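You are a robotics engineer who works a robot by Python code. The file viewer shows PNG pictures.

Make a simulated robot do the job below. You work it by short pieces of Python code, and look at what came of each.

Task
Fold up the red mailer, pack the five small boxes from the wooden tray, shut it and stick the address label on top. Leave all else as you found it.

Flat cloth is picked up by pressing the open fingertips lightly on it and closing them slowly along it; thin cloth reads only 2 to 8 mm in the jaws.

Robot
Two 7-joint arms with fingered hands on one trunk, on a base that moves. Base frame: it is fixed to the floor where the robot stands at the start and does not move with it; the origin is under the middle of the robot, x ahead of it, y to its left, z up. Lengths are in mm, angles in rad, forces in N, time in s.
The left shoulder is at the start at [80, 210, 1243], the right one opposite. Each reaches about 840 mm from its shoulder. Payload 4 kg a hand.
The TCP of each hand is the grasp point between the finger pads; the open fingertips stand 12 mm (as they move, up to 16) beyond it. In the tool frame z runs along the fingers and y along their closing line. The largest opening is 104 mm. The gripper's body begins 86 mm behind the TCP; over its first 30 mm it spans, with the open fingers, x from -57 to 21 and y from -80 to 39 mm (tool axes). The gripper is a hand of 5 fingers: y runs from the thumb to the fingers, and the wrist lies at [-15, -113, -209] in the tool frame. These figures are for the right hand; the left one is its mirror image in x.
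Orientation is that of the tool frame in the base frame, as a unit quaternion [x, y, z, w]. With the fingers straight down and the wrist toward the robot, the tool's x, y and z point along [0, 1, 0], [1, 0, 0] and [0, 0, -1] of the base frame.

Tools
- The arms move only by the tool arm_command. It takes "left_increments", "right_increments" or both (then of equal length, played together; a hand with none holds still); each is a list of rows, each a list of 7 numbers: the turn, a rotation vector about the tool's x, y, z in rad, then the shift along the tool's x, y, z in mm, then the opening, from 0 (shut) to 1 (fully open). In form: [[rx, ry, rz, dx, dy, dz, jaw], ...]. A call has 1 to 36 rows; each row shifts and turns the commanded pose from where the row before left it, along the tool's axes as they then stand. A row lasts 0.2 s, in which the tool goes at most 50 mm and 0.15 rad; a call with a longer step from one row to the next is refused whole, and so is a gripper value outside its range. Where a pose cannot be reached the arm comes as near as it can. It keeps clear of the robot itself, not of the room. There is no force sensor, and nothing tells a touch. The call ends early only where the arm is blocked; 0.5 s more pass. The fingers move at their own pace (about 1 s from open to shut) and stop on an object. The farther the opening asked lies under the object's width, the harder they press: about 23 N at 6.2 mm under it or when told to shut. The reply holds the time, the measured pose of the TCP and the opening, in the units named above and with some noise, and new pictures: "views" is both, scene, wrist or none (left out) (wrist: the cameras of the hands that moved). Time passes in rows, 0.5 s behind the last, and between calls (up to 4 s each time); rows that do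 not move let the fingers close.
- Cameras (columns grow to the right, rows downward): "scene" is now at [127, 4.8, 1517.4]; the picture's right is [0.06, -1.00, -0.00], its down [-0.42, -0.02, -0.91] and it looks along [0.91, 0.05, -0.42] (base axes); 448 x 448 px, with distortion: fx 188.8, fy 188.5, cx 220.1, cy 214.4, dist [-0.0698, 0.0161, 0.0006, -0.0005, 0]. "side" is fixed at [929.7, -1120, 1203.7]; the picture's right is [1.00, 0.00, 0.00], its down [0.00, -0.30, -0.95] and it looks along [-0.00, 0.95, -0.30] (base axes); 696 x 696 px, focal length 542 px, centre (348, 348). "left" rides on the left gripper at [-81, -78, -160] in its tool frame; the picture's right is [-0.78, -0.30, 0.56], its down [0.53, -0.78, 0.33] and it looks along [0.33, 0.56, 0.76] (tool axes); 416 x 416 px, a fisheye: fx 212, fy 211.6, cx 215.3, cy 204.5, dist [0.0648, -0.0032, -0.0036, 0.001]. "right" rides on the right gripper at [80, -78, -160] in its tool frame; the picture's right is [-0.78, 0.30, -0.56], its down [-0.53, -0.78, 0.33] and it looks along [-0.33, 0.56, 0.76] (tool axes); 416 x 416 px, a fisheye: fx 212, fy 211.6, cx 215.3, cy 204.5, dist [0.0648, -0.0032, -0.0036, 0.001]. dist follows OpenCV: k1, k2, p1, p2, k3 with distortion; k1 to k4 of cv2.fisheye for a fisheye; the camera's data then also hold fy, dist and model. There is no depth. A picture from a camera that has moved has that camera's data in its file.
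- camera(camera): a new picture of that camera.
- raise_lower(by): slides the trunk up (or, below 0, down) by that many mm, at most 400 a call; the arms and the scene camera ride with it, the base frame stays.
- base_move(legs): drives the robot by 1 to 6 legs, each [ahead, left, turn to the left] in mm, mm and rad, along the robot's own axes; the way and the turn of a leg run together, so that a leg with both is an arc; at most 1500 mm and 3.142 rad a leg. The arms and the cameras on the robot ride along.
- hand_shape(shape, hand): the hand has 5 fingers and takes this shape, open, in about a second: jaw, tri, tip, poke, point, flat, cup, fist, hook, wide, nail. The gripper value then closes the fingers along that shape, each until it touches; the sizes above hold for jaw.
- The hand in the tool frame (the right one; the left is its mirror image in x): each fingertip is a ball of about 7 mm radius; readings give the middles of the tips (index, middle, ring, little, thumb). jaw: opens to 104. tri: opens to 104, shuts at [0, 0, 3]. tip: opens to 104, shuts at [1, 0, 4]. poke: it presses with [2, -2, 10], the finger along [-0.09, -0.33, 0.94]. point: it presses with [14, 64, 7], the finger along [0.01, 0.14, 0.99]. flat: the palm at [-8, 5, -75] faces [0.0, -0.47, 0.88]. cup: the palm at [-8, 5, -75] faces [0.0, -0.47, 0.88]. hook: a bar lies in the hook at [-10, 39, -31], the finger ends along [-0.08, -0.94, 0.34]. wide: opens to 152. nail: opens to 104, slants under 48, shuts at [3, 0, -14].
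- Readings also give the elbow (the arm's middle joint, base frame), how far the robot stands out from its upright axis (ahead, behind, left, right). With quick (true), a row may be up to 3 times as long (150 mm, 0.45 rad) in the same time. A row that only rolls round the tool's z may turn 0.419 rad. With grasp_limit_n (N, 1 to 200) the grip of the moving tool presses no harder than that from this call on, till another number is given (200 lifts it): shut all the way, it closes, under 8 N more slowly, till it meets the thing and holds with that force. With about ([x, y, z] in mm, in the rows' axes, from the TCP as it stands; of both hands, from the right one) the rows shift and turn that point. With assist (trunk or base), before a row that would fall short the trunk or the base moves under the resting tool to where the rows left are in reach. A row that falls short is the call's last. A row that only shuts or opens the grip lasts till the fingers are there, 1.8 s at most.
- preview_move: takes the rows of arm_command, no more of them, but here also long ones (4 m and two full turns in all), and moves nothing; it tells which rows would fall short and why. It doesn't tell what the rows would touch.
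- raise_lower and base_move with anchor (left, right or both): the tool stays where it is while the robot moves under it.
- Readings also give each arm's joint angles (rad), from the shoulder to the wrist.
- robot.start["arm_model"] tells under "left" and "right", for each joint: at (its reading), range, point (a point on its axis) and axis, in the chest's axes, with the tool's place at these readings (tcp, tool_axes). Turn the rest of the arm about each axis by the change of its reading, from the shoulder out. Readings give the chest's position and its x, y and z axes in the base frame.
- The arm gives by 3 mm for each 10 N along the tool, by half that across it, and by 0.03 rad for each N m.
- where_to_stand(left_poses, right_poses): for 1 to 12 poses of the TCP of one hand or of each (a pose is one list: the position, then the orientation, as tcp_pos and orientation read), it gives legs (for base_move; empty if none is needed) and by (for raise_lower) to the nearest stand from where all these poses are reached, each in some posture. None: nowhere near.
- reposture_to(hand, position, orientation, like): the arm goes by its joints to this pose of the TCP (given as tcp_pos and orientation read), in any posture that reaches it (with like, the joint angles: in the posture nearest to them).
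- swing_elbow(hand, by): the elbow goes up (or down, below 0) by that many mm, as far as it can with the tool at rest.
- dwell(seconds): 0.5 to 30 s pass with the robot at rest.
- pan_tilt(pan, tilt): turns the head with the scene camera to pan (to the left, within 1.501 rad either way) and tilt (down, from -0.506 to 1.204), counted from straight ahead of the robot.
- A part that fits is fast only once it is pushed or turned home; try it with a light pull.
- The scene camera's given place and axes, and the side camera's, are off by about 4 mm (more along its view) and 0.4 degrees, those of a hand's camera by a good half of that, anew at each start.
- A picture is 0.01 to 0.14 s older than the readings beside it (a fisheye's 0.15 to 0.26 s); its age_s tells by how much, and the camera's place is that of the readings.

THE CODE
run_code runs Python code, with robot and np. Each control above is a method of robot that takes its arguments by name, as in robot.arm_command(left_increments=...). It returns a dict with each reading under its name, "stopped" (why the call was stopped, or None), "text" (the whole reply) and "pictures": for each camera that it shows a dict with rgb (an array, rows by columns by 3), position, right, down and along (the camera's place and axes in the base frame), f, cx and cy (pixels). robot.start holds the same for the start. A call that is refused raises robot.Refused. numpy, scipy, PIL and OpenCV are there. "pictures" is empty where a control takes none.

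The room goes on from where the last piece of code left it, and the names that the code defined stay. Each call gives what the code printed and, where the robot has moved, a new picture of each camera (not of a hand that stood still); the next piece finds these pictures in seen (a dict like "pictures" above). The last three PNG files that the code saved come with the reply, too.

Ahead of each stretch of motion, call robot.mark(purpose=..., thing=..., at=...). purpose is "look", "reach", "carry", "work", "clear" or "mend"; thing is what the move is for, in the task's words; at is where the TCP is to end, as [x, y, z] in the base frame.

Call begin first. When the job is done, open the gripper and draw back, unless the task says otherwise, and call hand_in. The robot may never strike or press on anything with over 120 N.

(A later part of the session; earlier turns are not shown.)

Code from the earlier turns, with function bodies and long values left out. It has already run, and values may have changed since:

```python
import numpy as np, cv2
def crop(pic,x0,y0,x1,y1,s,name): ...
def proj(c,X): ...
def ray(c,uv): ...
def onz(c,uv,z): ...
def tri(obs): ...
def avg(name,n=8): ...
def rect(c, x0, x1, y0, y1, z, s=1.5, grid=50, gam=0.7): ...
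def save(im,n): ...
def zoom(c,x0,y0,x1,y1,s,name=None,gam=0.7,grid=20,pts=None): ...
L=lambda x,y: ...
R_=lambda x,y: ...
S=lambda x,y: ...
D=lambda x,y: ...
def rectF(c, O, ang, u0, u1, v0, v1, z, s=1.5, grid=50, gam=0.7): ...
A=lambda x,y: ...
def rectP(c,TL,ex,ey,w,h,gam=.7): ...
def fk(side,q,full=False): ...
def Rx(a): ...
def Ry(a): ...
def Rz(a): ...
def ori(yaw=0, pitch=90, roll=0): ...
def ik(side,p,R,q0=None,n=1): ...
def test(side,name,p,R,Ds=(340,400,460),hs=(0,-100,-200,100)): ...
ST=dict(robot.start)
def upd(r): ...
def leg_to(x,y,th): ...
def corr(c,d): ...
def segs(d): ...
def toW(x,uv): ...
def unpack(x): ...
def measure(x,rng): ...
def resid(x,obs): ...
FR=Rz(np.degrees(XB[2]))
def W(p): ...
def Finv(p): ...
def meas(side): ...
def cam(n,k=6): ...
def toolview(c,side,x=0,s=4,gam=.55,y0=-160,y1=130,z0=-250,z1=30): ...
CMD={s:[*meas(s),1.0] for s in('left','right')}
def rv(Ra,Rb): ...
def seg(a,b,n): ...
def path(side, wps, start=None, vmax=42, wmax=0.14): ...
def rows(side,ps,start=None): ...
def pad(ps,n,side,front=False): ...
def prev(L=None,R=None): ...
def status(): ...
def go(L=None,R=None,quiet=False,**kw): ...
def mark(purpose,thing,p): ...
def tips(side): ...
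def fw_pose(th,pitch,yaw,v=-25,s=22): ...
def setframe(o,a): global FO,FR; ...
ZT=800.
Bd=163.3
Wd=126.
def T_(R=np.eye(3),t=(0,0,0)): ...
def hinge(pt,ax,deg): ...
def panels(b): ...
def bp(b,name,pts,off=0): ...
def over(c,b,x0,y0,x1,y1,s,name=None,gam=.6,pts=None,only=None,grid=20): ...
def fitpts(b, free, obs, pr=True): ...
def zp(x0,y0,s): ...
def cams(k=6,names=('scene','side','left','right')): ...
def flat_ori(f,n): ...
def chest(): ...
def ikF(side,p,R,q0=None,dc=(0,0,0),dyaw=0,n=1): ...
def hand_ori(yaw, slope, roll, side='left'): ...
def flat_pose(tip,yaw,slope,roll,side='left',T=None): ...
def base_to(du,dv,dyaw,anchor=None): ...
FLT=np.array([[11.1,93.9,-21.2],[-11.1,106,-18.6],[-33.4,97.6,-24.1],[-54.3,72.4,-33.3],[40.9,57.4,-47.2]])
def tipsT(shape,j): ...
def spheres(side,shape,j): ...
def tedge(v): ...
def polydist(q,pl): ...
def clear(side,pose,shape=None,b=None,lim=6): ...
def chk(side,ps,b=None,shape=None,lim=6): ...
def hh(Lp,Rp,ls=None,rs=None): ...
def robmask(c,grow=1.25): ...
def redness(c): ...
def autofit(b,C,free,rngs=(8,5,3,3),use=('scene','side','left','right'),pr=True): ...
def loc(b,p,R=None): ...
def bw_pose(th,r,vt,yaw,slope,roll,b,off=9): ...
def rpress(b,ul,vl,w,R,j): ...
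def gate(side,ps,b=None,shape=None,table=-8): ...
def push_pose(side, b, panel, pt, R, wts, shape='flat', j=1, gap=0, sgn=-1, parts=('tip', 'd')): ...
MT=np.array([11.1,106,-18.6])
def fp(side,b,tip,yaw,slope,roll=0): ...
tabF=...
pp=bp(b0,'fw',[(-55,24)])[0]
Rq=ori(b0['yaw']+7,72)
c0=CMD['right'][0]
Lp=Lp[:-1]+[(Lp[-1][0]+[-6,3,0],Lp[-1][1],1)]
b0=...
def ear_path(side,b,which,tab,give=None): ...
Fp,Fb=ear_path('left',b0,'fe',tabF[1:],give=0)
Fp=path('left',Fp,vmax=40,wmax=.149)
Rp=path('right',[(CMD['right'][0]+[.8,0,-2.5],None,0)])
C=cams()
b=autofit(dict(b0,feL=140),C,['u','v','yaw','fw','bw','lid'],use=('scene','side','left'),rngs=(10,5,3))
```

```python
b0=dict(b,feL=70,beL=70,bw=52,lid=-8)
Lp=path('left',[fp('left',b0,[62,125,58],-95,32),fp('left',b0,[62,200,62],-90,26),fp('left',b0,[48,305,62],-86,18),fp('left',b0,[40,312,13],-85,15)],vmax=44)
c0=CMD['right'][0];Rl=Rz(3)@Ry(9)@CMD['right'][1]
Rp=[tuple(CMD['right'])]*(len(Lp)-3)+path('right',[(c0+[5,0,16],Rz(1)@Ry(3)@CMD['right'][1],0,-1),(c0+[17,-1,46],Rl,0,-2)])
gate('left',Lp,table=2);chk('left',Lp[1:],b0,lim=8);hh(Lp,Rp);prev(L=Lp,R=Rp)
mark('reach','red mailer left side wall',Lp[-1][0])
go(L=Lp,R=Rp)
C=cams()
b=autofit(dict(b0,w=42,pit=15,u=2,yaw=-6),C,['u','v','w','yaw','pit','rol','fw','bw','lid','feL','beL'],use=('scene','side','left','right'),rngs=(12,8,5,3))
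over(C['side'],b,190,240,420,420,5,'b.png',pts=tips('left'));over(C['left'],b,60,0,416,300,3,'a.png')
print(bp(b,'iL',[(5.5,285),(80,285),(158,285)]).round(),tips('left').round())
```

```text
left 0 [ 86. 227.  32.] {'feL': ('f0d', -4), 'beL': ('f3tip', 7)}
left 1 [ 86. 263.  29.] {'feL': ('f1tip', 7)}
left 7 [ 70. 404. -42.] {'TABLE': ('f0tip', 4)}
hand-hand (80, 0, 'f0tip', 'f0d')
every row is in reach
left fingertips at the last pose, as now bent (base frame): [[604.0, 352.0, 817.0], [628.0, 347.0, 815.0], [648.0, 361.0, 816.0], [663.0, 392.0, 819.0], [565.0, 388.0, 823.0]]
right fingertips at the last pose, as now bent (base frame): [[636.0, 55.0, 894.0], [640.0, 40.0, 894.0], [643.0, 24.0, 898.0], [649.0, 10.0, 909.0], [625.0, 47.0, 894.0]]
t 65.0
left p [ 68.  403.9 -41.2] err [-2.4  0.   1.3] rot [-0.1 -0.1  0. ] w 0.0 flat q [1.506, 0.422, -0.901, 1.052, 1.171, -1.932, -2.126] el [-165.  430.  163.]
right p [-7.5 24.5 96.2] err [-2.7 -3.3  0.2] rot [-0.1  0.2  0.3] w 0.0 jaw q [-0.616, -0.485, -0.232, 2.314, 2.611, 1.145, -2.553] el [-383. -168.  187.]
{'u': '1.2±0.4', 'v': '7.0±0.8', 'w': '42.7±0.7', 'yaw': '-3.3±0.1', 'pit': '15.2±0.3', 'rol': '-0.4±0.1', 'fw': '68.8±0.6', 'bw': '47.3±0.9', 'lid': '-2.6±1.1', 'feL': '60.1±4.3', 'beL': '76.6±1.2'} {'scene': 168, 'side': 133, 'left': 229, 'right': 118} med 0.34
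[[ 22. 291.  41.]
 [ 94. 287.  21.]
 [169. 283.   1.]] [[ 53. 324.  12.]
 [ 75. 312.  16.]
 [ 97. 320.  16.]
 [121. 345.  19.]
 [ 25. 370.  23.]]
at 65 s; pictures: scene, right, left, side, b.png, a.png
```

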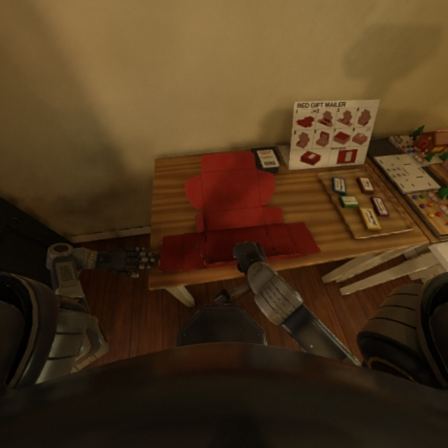

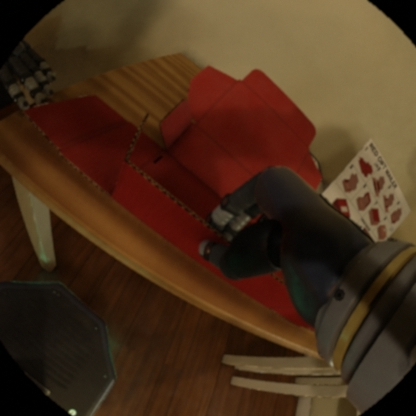

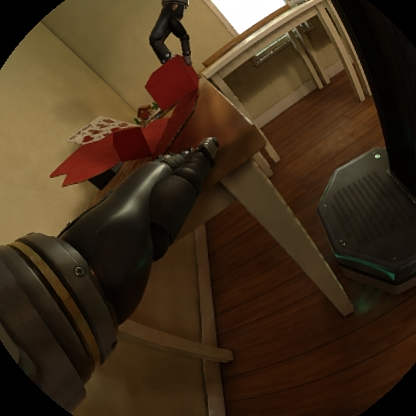

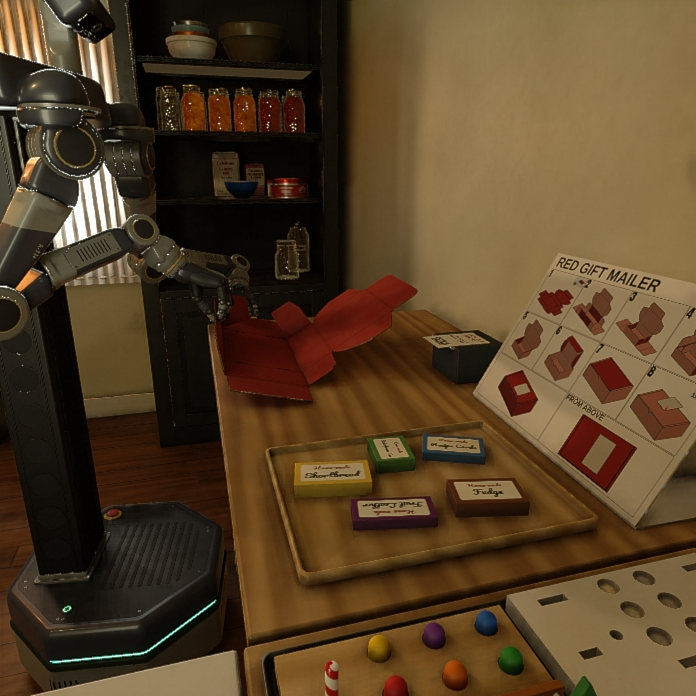

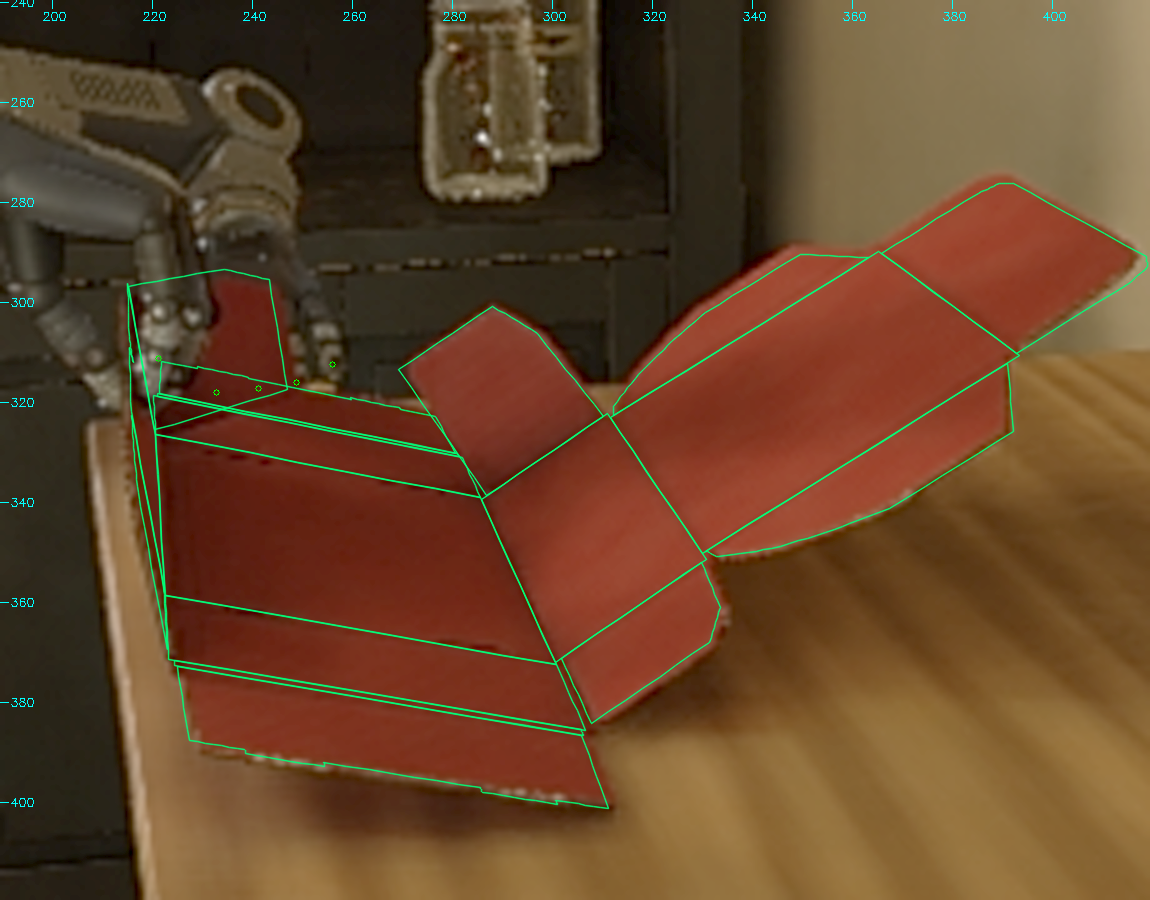

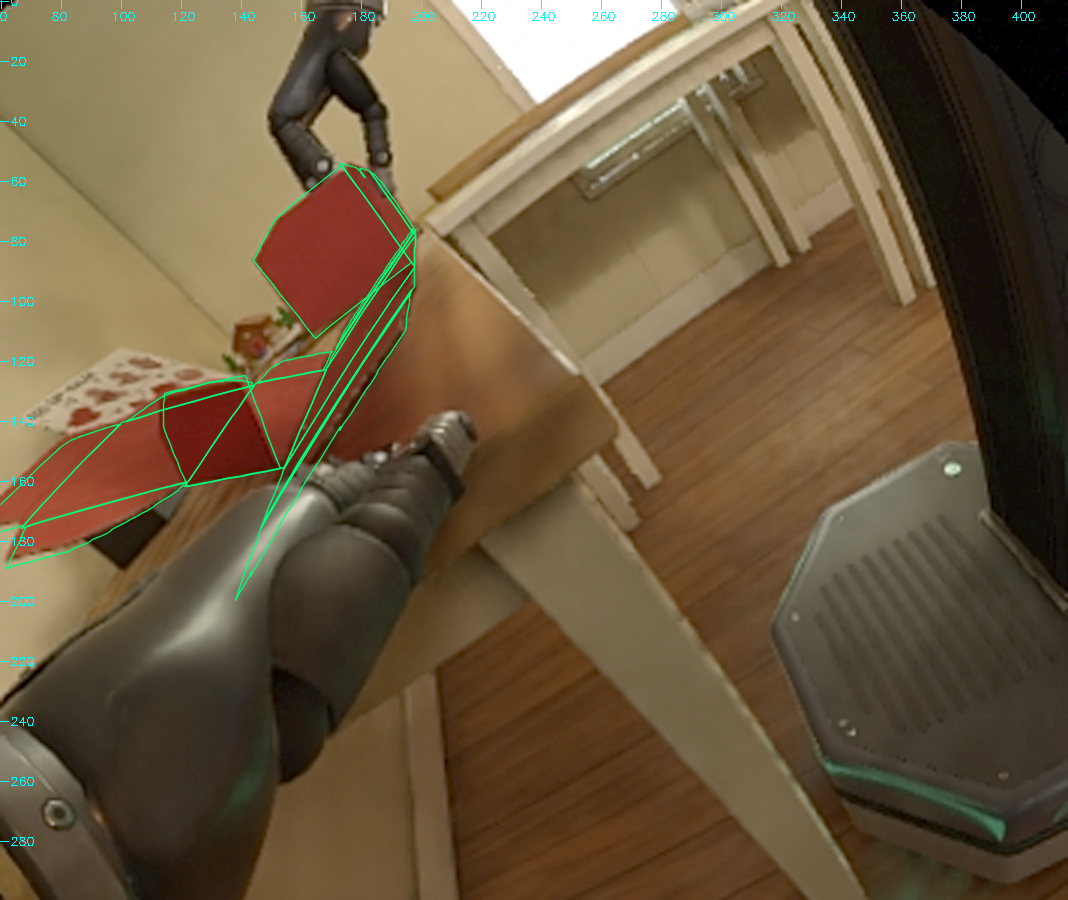

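```python
b0=dict(b,u=-5,v=7,w=0,pit=0,rol=0,yaw=-3.5,fw=68,bw=52,lid=-7,feL=70,beL=72)
def sw_pose(side,b,g,r,u,slope,yaw=-88,off=9):
    t=np.radians(g);return fp(side,b,[u,Wd+r*np.cos(t)+off*np.sin(t),1.5+r*np.sin(t)-off*np.cos(t)],yaw,slope)
Lp=path('left',[fp('left',b0,[28,300,12],-88,14),fp('left',b0,[28,252,12],-88,14)],vmax=26)
n0=len(Lp)
cR=CMD['right'];Rd=path('right',[(c0+[6,0,18],Rz(3)@Ry(3)@Ry(-9)@Rz(-3)@cR[1],0,-1),(c0+[1,0,-2],Rz(3)@Ry(-9)@Rz(-3)@cR[1],0,-2)])
Rp=[tuple(cR)]*n0+Rd
Lp+=[Lp[-1]]*3
arc=[sw_pose('left',b0,g,r,u,s) for g,r,u,s in[(18,124,32,15),(31,122,42,16),(44,120,54,18),(57,119,64,20),(69,118,72,22),(80,117,76,24),(88,116,78,25),(95,116,78,26)]]
gate('left',Lp+arc,table=1);hh(Lp+arc,Rp);prev(L=Lp+arc,R=Rp);print(fp('left',b0,[28,252,12],-88,14)[0]+hand_ori(-91.5,14,0)@MT)
mark('work','red mailer left side wall',arc[-1][0])
go(L=Lp+arc[:3],R=Rp)
C=cams()
b=autofit(dict(b0,oL=44),C,['u','v','yaw','pit','rol','fw','bw','lid','oL','s1L'],use=('scene','side','left','right'),rngs=(12,8,5,3))
over(C['side'],b,190,240,420,420,5,'b.png',pts=tips('left'));over(C['right'],b,0,0,340,300,3.4,'a.png')
```

```text
hand-hand (108, 14, 'f0tip', 'f0d')
every row is in reach
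left fingertips at the last pose, as now bent (base frame): [[660.0, 177.0, 919.0], [685.0, 172.0, 921.0], [704.0, 186.0, 923.0], [718.0, 215.0, 931.0], [621.0, 209.0, 939.0]]
right fingertips at the last pose, as now bent (base frame): [[620.0, 53.0, 847.0], [625.0, 38.0, 847.0], [629.0, 20.0, 850.0], [631.0, 6.0, 861.0], [611.0, 43.0, 845.0]]
[ 38.33200632 256.8206101   12.        ]
t 69.4
left p [ 53.4 316.2  29.1] err [-0.2 -0.9  1.3] rot [-0.2  0.   0.4] w 0.0 flat q [1.642, 1.187, -2.187, 1.593, 2.257, -1.002, -1.895] el [-164.  603.  341.]
right p [-24.1  27.   51.4] err [-3.3 -1.8  3.4] rot [-0.2  0.   0. ] w 0.0 jaw q [-0.599, -0.716, -0.295, 2.14, 2.183, 0.731, -2.149] el [-430. -187.  231.]
{'u': '1.0±0.4', 'v': '4.5±0.9', 'yaw': '-4.8±0.1', 'pit': '2.0±0.3', 'rol': '-0.2±0.2', 'fw': '60.1±0.6', 'bw': '52.9±1.0', 'lid': '-9.8±1.3', 'oL': '41.2±1.2', 's1L': '5.8±2.9'} {'scene': 145, 'side': 116, 'left': 103, 'right': 107} med 0.41
at 69 s; pictures: scene, right, left, side, b.png, a.png
```

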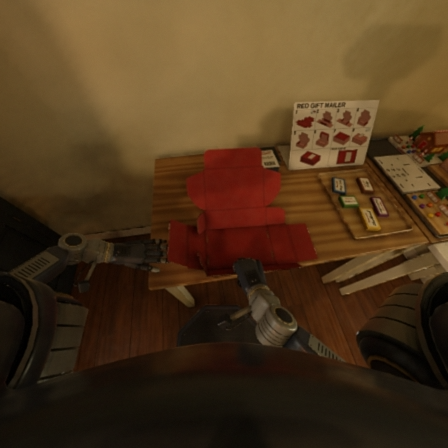

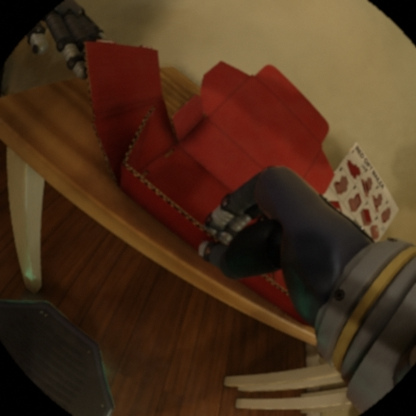

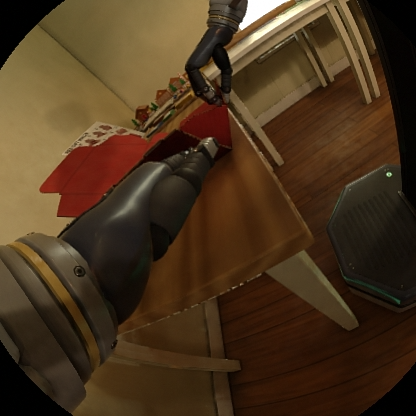

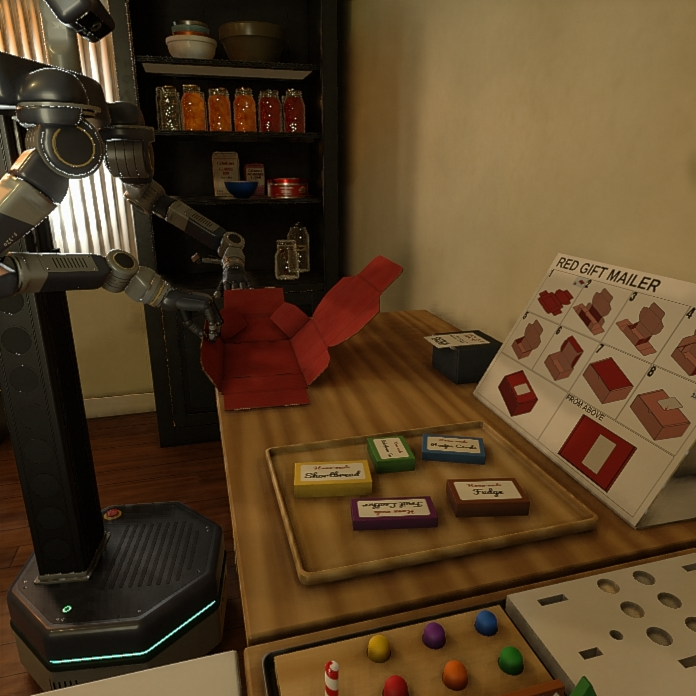

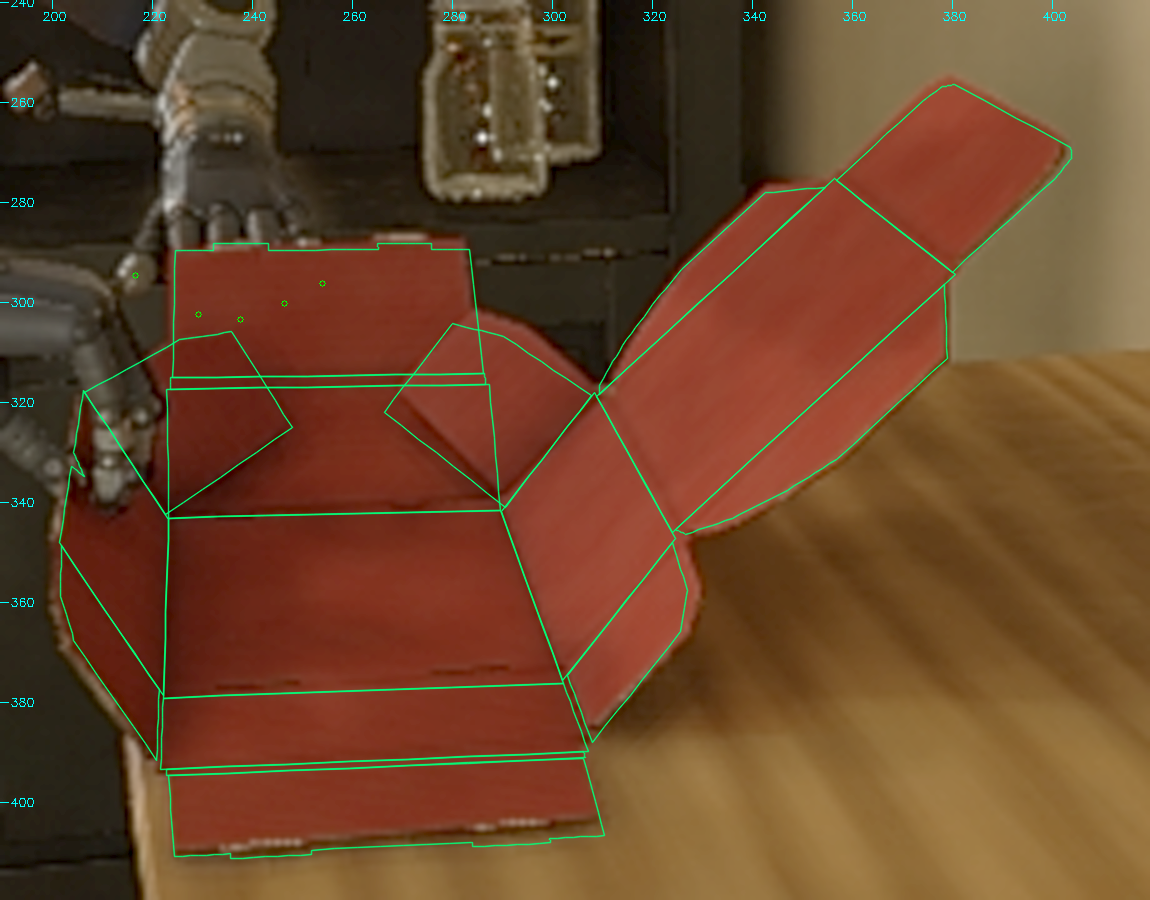

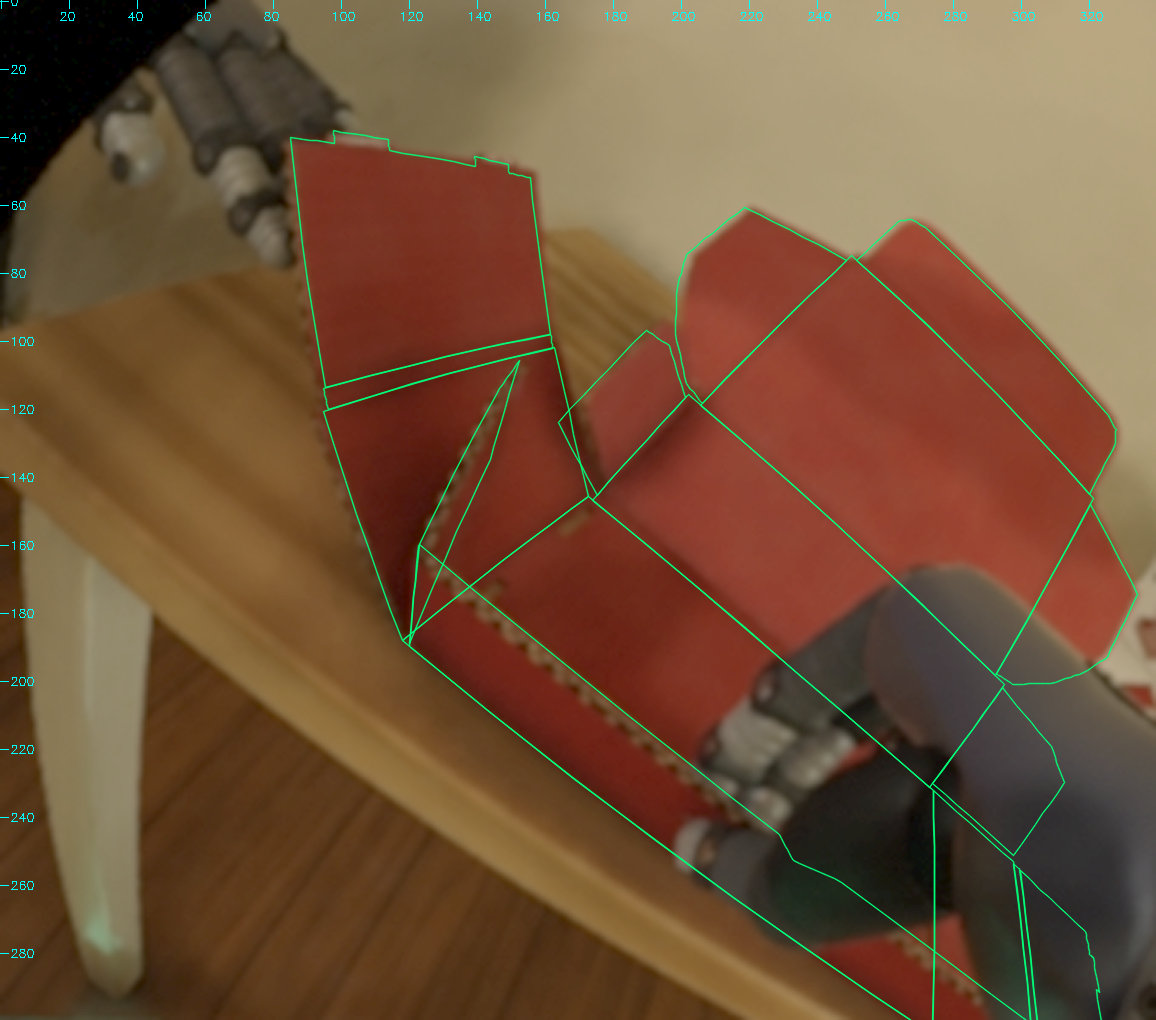

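```python
b0=dict(b0,u=1,v=5,yaw=-4.8)
arc=[sw_pose('left',b0,g,r,u,s) for g,r,u,s in[(57,119,62,20),(69,117,70,22),(80,115,76,24),(89,113,78,25),(97,112,78,26)]]
Rp=path('right',[(CMD['right'][0]+[6,0,2],None,0,-2)])
mark('work','red mailer left side wall',arc[-1][0])
go(L=arc,R=Rp)
C=cams()
b=autofit(dict(b0,oL=90,s1L=12,feL=90,beL=90),C,['u','v','yaw','fw','bw','lid','oL','s1L'],use=('scene','side','left','right'),rngs=(12,8,5,3))
over(C['side'],b,190,240,420,420,5,'b.png',pts=tips('left'));over(C['right'],b,0,0,340,300,3.4,'a.png');over(C['scene'],b,140,130,345,300,5.5,'c.png')
```

```text
t 71.0
left p [ 82.8 218.6  78.4] err [ 0.  -2.3  1.5] rot [-0.3 -0.   0.2] w 0.0 flat q [1.257, 1.381, -2.135, 1.834, 2.159, -0.649, -1.389] el [-55. 589. 394.]
right p [-17.1  24.5  52. ] err [-2.3 -4.3  2. ] rot [-0.1 -0.   0. ] w 0.0 jaw q [-0.607, -0.693, -0.276, 2.154, 2.234, 0.752, -2.194] el [-428. -192.  224.]
{'u': '4.3±0.5', 'v': '1.1±0.5', 'yaw': '-6.0±0.1', 'fw': '64.3±0.6', 'bw': '48.3±0.9', 'lid': '-8.8±1.2', 'oL': '92.6±0.5', 's1L': '13.1±2.4'} {'scene': 232, 'side': 111, 'left': 81, 'right': 95} med 0.49
at 71 s; pictures: scene, right, left, side, b.png, a.png, c.png
```

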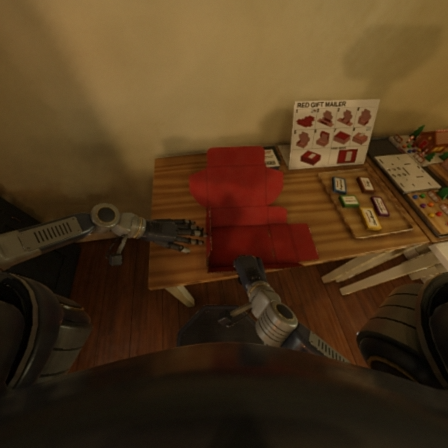

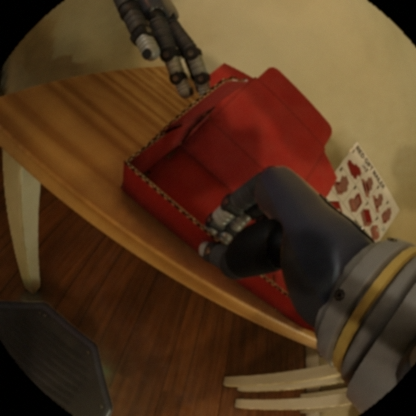

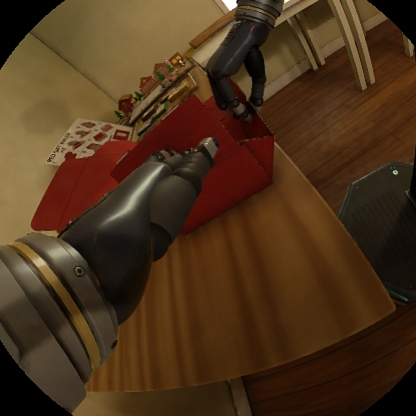

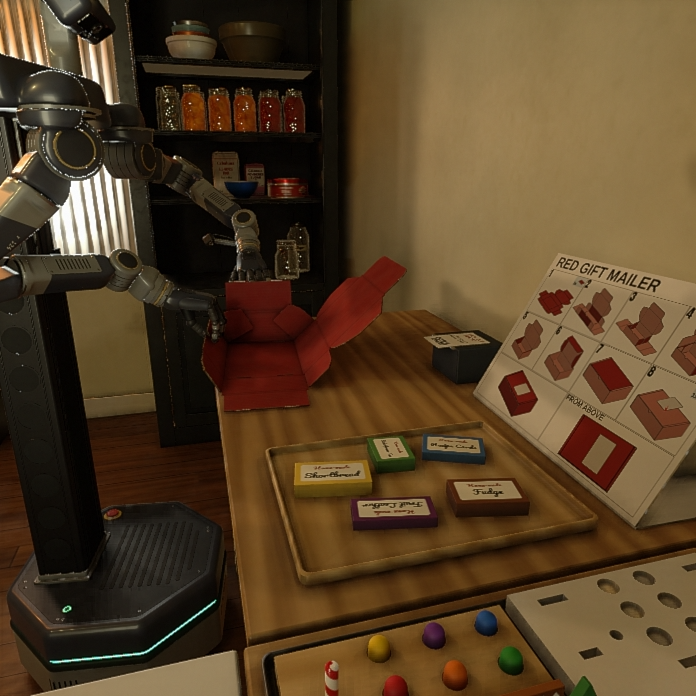

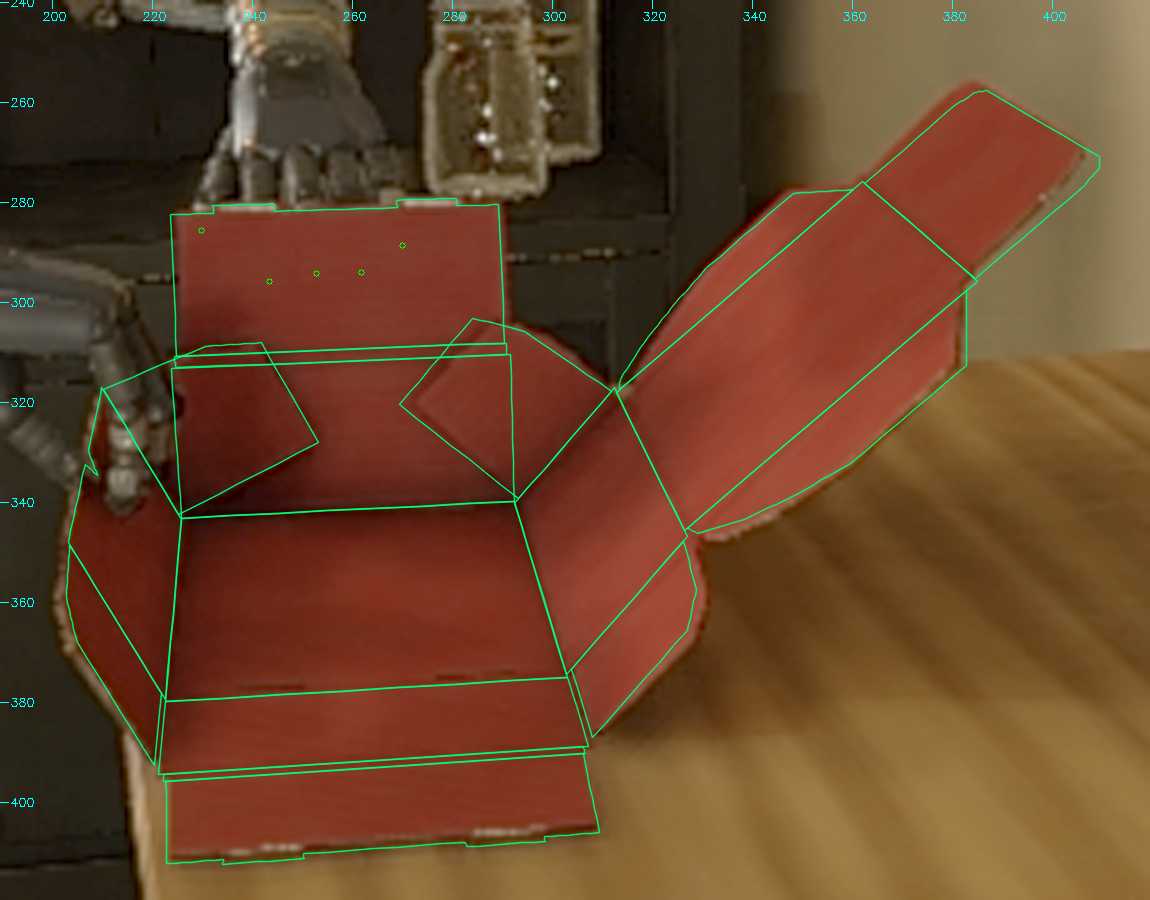

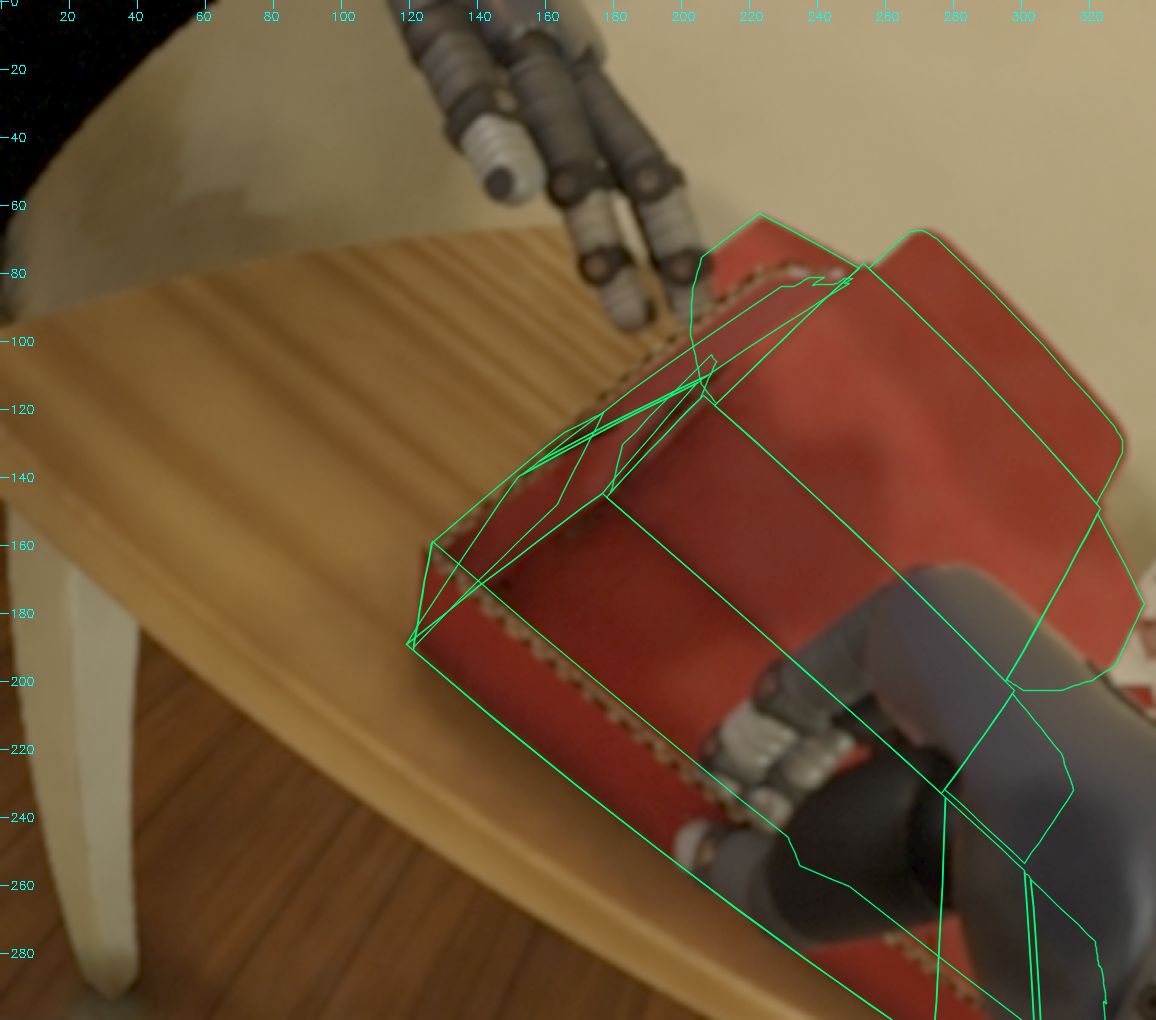

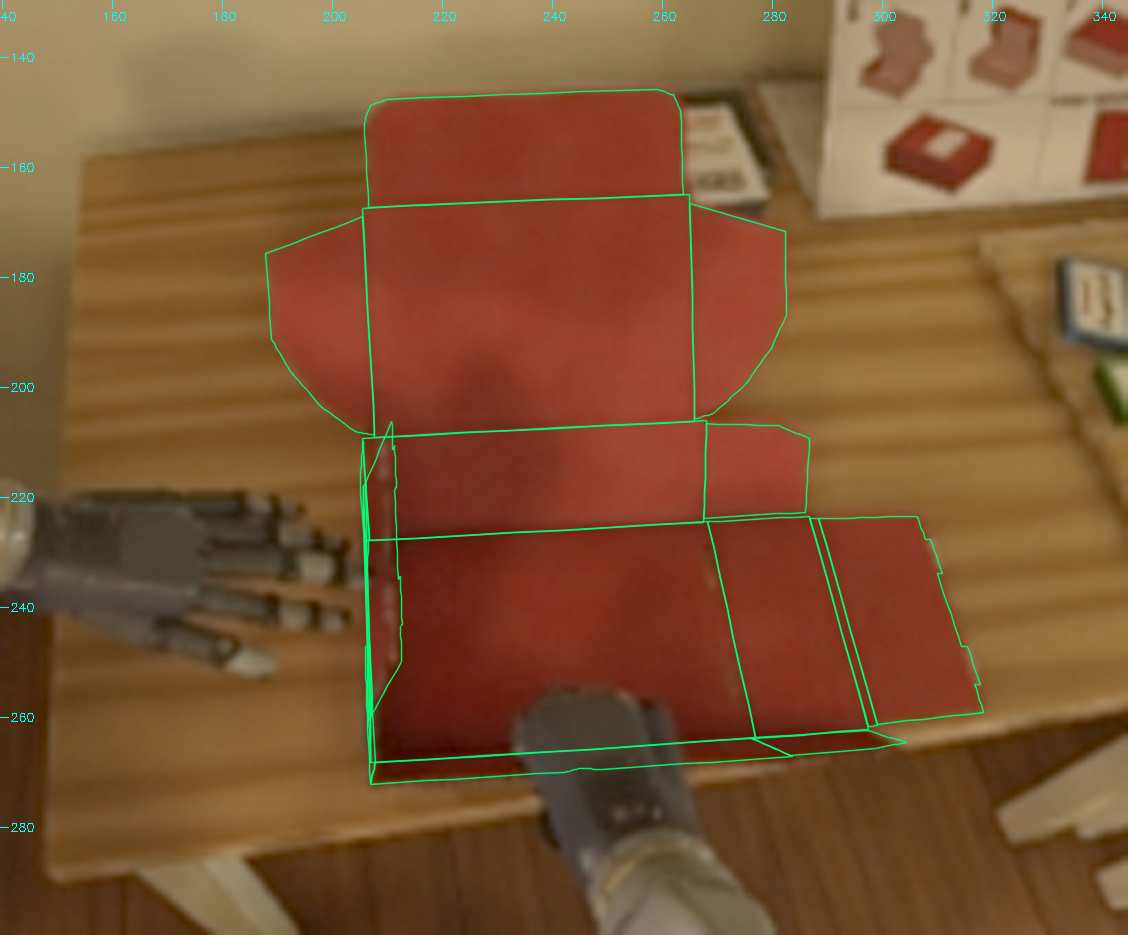

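```python
b0=dict(b,oL=46,s1L=5,feL=72,beL=72,fw=66)
rb=Finv(np.r_[ST['robot x, y, heading'][:2],ZT]);hd=np.degrees(ST['robot x, y, heading'][2])-np.degrees(np.arctan2(FR[1,0],FR[0,0]));print(rb,hd)
dc=np.array([-295,-150,0])-rb;dy=0-hd
def before(p,R,j): return rb+Rz(-dy)@(np.array(p,float)-rb-dc),Rz(-dy)@R,j
Lh=before([-15,10,165],ori(-35,78),1.0);Rh=before([70,-300,125],ori(62,80),1.0);print(Lh[0],Rh[0])
Lp=path('left',[sw_pose('left',b0,g,r,u,s) for g,r,u,s in[(82,118,76,26),(64,126,72,26),(48,145,66,26),(42,185,55,27)]],vmax=45)
Lp+=path('left',[Lh],start=Lp[-1])
c0=CMD['right'][0]
Rp=[tuple(CMD['right'])]*3+path('right',[(c0+[0,0,2],None,.45,-2),(c0+[-8,-8,55],None,.7,28),Rh])
chk('left',Lp[4:],b0,lim=12);print('jaw',clear('left',Lh,'jaw',b0,lim=25));chk('right',Rp[5:],b0,lim=8);print(len(Lp),len(Rp));hh(Lp,Rp);prev(L=Lp,R=Rp)
for t in np.linspace(0,1,6):
    f=lambda P:(rb+dc*t+Rz(dy*t)@(P[0]-rb),Rz(dy*t)@P[1],1)
    print(clear('left',f(Lh),'jaw',b0,lim=20),clear('right',f(Rh),'flat',b0,lim=20))
```

```text
[-286.35575607  122.00355674    0.        ] -9.454094407315612
[ 16.12232398 233.83830578 165.        ] [ 49.04803877 -85.91299962 125.        ]
jaw {}
12 14
hand-hand (128, 0, 'f0tip', 'f0d')
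left hand would fall short: row 12 (row 12: the arm would meet the robot's body; short by 9.0 mm and 0.052 rad; the last pose is in reach with the trunk moved by 50.0 mm; with assist the robot looks for a place from which the rows are in reach)
right hand would fall short: row 10, 11, 12, 13, 14 (row 10: joint 2, 5 at its end (1 is at the shoulder); short by 5.0 mm and 0.035 rad; another posture of the arm reaches the last pose; with assist the robot looks for a place from which the rows are in reach)
left fingertips at the last pose, as now bent (base frame): [[665.0, 205.0, 1006.0], [687.0, 218.0, 1012.0], [688.0, 242.0, 1010.0], [676.0, 274.0, 1017.0], [614.0, 198.0, 1024.0]]
right fingertips at the last pose, as now bent (base frame): [[712.0, -35.0, 923.0], [728.0, -44.0, 923.0], [740.0, -53.0, 927.0], [756.0, -57.0, 938.0], [714.0, -50.0, 922.0]]
{} {}
{} {}
{} {}
{} {}
{} {}
{} {}
at 71 s; pictures: scene, side
```

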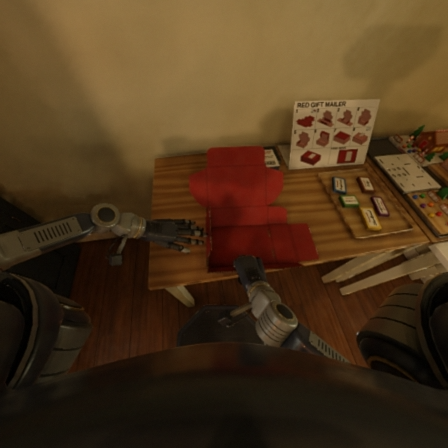

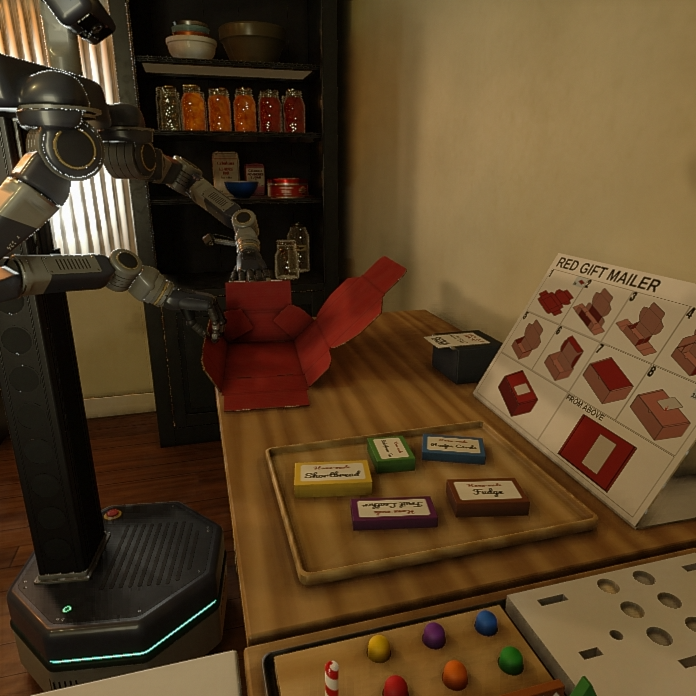

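```python
dc=np.array([-312,-150,0])-rb
Lh=before([15,45,160],ori(-48,76),1.0)
Lp=path('left',[sw_pose('left',b0,g,r,u,s) for g,r,u,s in[(82,118,76,26),(64,126,72,26),(48,145,66,26),(42,185,55,27)]],vmax=45)
Lp+=path('left',[Lh],start=Lp[-1])
Rh=(np.array([-10,-25,150.]),ori(12,55),1.0)
Rp=[tuple(CMD['right'])]*3+path('right',[(c0+[0,0,2],None,.45,-2),(c0+[-8,-4,50],ori(5,64),.7,28),Rh])
chk('left',Lp[4:],b0,lim=12);print('jaw',clear('left',Lh,'jaw',b0,lim=25));chk('right',Rp[5:],b0,lim=8);print(len(Lp),len(Rp));hh(Lp,Rp);prev(L=Lp,R=Rp)
aft=lambda P,t=1:(rb+dc*t+Rz(dy*t)@(P[0]-rb),Rz(dy*t)@P[1],1)
for t in np.linspace(0,1,6): print(clear('left',aft(Lh,t),'jaw',b0,lim=20),clear('right',aft(Rh,t),'flat',b0,lim=20))
q0,e,el,wr=ikF('right',Rh[0],Rh[1],ST['right_joint angles']);print(q0.round(2),e)
def fkF(side,q,dc=(0,0,0),dyaw=0):
    c,A=chest();c=c+dc;A=Rz(dyaw)@A;p,R=fk(side,q);return A@p+c,A@R,1
for tg in[fp('right',b0,[150,300,150],-80,25),fp('right',b0,[180,270,120],-86,20)]:
    q1,e,el,wr=ikF('right',tg[0],tg[1],[0,.4,0,1.2,-.9,-1.6,1.5],dc,dy);print('target',tg[0].round(),q1.round(2),e,el.round())
    for t in np.linspace(0,1,9):
        P=fkF('right',q0+(q1-q0)*t,dc,dy);print('  ',P[0].round(),(P[0]+P[1]@FLT[1]).round(),clear('right',P,'flat',b0,lim=40))
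```

```text
jaw {}
10 9
hand-hand (128, 0, 'f0tip', 'f0d')
every row is in reach
left fingertips at the last pose, as now bent (base frame): [[693.0, 232.0, 1004.0], [718.0, 239.0, 1011.0], [723.0, 262.0, 1008.0], [719.0, 296.0, 1014.0], [641.0, 237.0, 1021.0]]
right fingertips at the last pose, as now bent (base frame): [[645.0, 7.0, 951.0], [651.0, -10.0, 950.0], [654.0, -26.0, 951.0], [659.0, -42.0, 963.0], [638.0, -5.0, 944.0]]
{} {}
{} {}
{} {}
{} {}
{} {}
{} {}
[-0.56 -1.02  0.    2.37  2.11  0.2  -2.05] 0.008357717354094123
target [  84. -406.  111.] [-1.69 -0.7   1.87  1.63  1.5  -1.58 -1.26] 0.009346978719906055 [-232. -548.  209.]
   [ -15. -250.  150.] [  60. -232.  226.] {}
   [   2. -251.  142.] [  63. -214.  224.] {}
   [  16. -258.  131.] [  63. -204.  212.] {}
   [  31. -272.  118.] [  67. -205.  195.] {}
   [  47. -295.  108.] [  75. -217.  178.] {}
   [  63. -323.  103.] [  89. -237.  164.] {}
   [  77. -353.  103.] [ 103. -262.  155.] {}
   [  85. -382.  106.] [ 116. -289.  151.] {}
   [  84. -406.  111.] [ 122. -313.  150.] {}
target [ 127. -380.   73.] [-1.84 -0.94  1.57  1.38  1.88 -1.27 -1.49] 5.887167333014273 [-190. -596.  264.]
   [ -15. -250.  150.] [  60. -232.  226.] {}
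   [ -15. -254.  114.] [  53. -216.  190.] {}
   [ -10. -268.   82.] [  49. -214.  155.] {}
   [   2. -291.   57.] [  53. -223.  125.] {}
   [  22. -317.   41.] [  64. -239.  104.] {}
   [  47. -342.   36.] [  83. -257.   93.] {}
   [  74. -362.   41.] [ 106. -273.   93.] {}
   [ 101. -375.   54.] [ 130. -283.  103.] {}
   [ 123. -380.   73.] [ 151. -287.  121.] {}
at 71 s; pictures: scene, side
```

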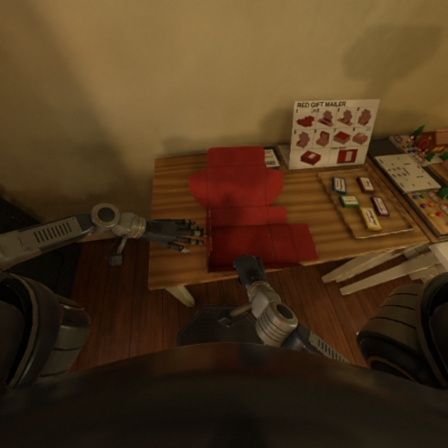

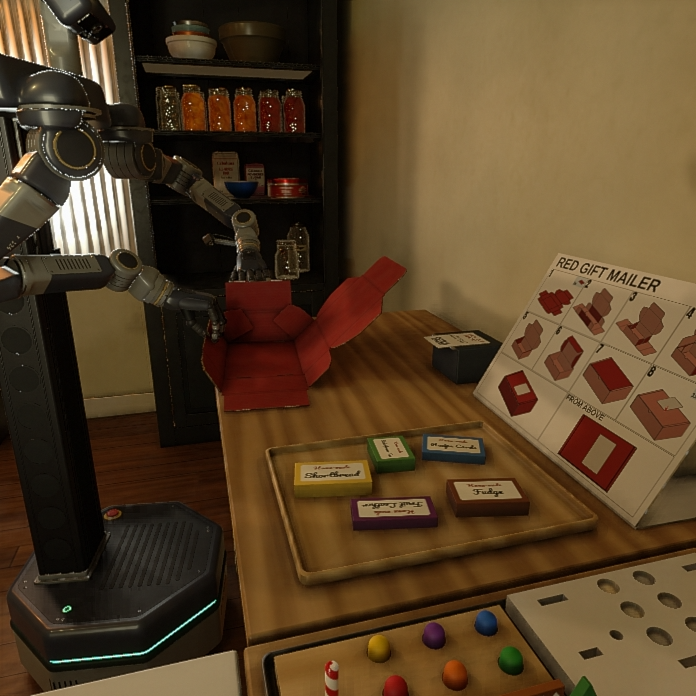

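```python
gate('left',Lp,table=5)
mark('clear','red mailer',Lp[-1][0])
go(L=Lp,R=Rp)
upd(robot.hand_shape(shape='jaw',hand='left'));upd(robot.hand_shape(shape='flat',hand='right'))
C=cams()
b=autofit(b0,C,['u','v','yaw','fw','bw','lid','oL','s1L','feL','beL'],use=('scene','side'),rngs=(10,6,4,3))
over(C['side'],b,190,240,420,420,5,'b.png');over(C['scene'],b,140,130,345,300,5.5,'c.png')
print(clear('left',aft(Lh,.5),'jaw',b,lim=20),ST['right_fingertips'])
```

```text
t 73.6
left p [ 69.  259.4 160.9] err [ 0.7 -1.2  0.9] rot [ 0.3 -0.1  0. ] w 0.0 flat q [1.559, 1.768, -2.257, 2.283, 2.18, -0.073, -0.983] el [-135.  609.  513.]
right p [-11.6 -27.8 150.2] err [-1.6 -2.8  0.2] rot [-0.   0.2  0.1] w 94.6 jaw q [-0.67, -1.051, 0.038, 2.379, 1.913, 0.265, -1.801] el [-479. -224.  311.]
{'u': '1.7±0.6', 'v': '1.6±0.8', 'yaw': '-5.4±0.1', 'fw': '60.1±0.6', 'bw': '53.9±0.9', 'lid': '-16.6±1.2', 'oL': '26.8±1.5', 's1L': '29.9±3.2', 'feL': '95.1±12.6', 'beL': '75.2±2.6'} {'scene': 148, 'side': 115} med 0.52
{} [[10.7, 91.3, -17.4], [-10.3, 100.6, -13.5], [-31.9, 93.8, -20.2], [-52.6, 72.4, -32.2], [48.4, 51.5, -44.8]]
at 76 s; pictures: scene, right, left, side, b.png, c.png
```

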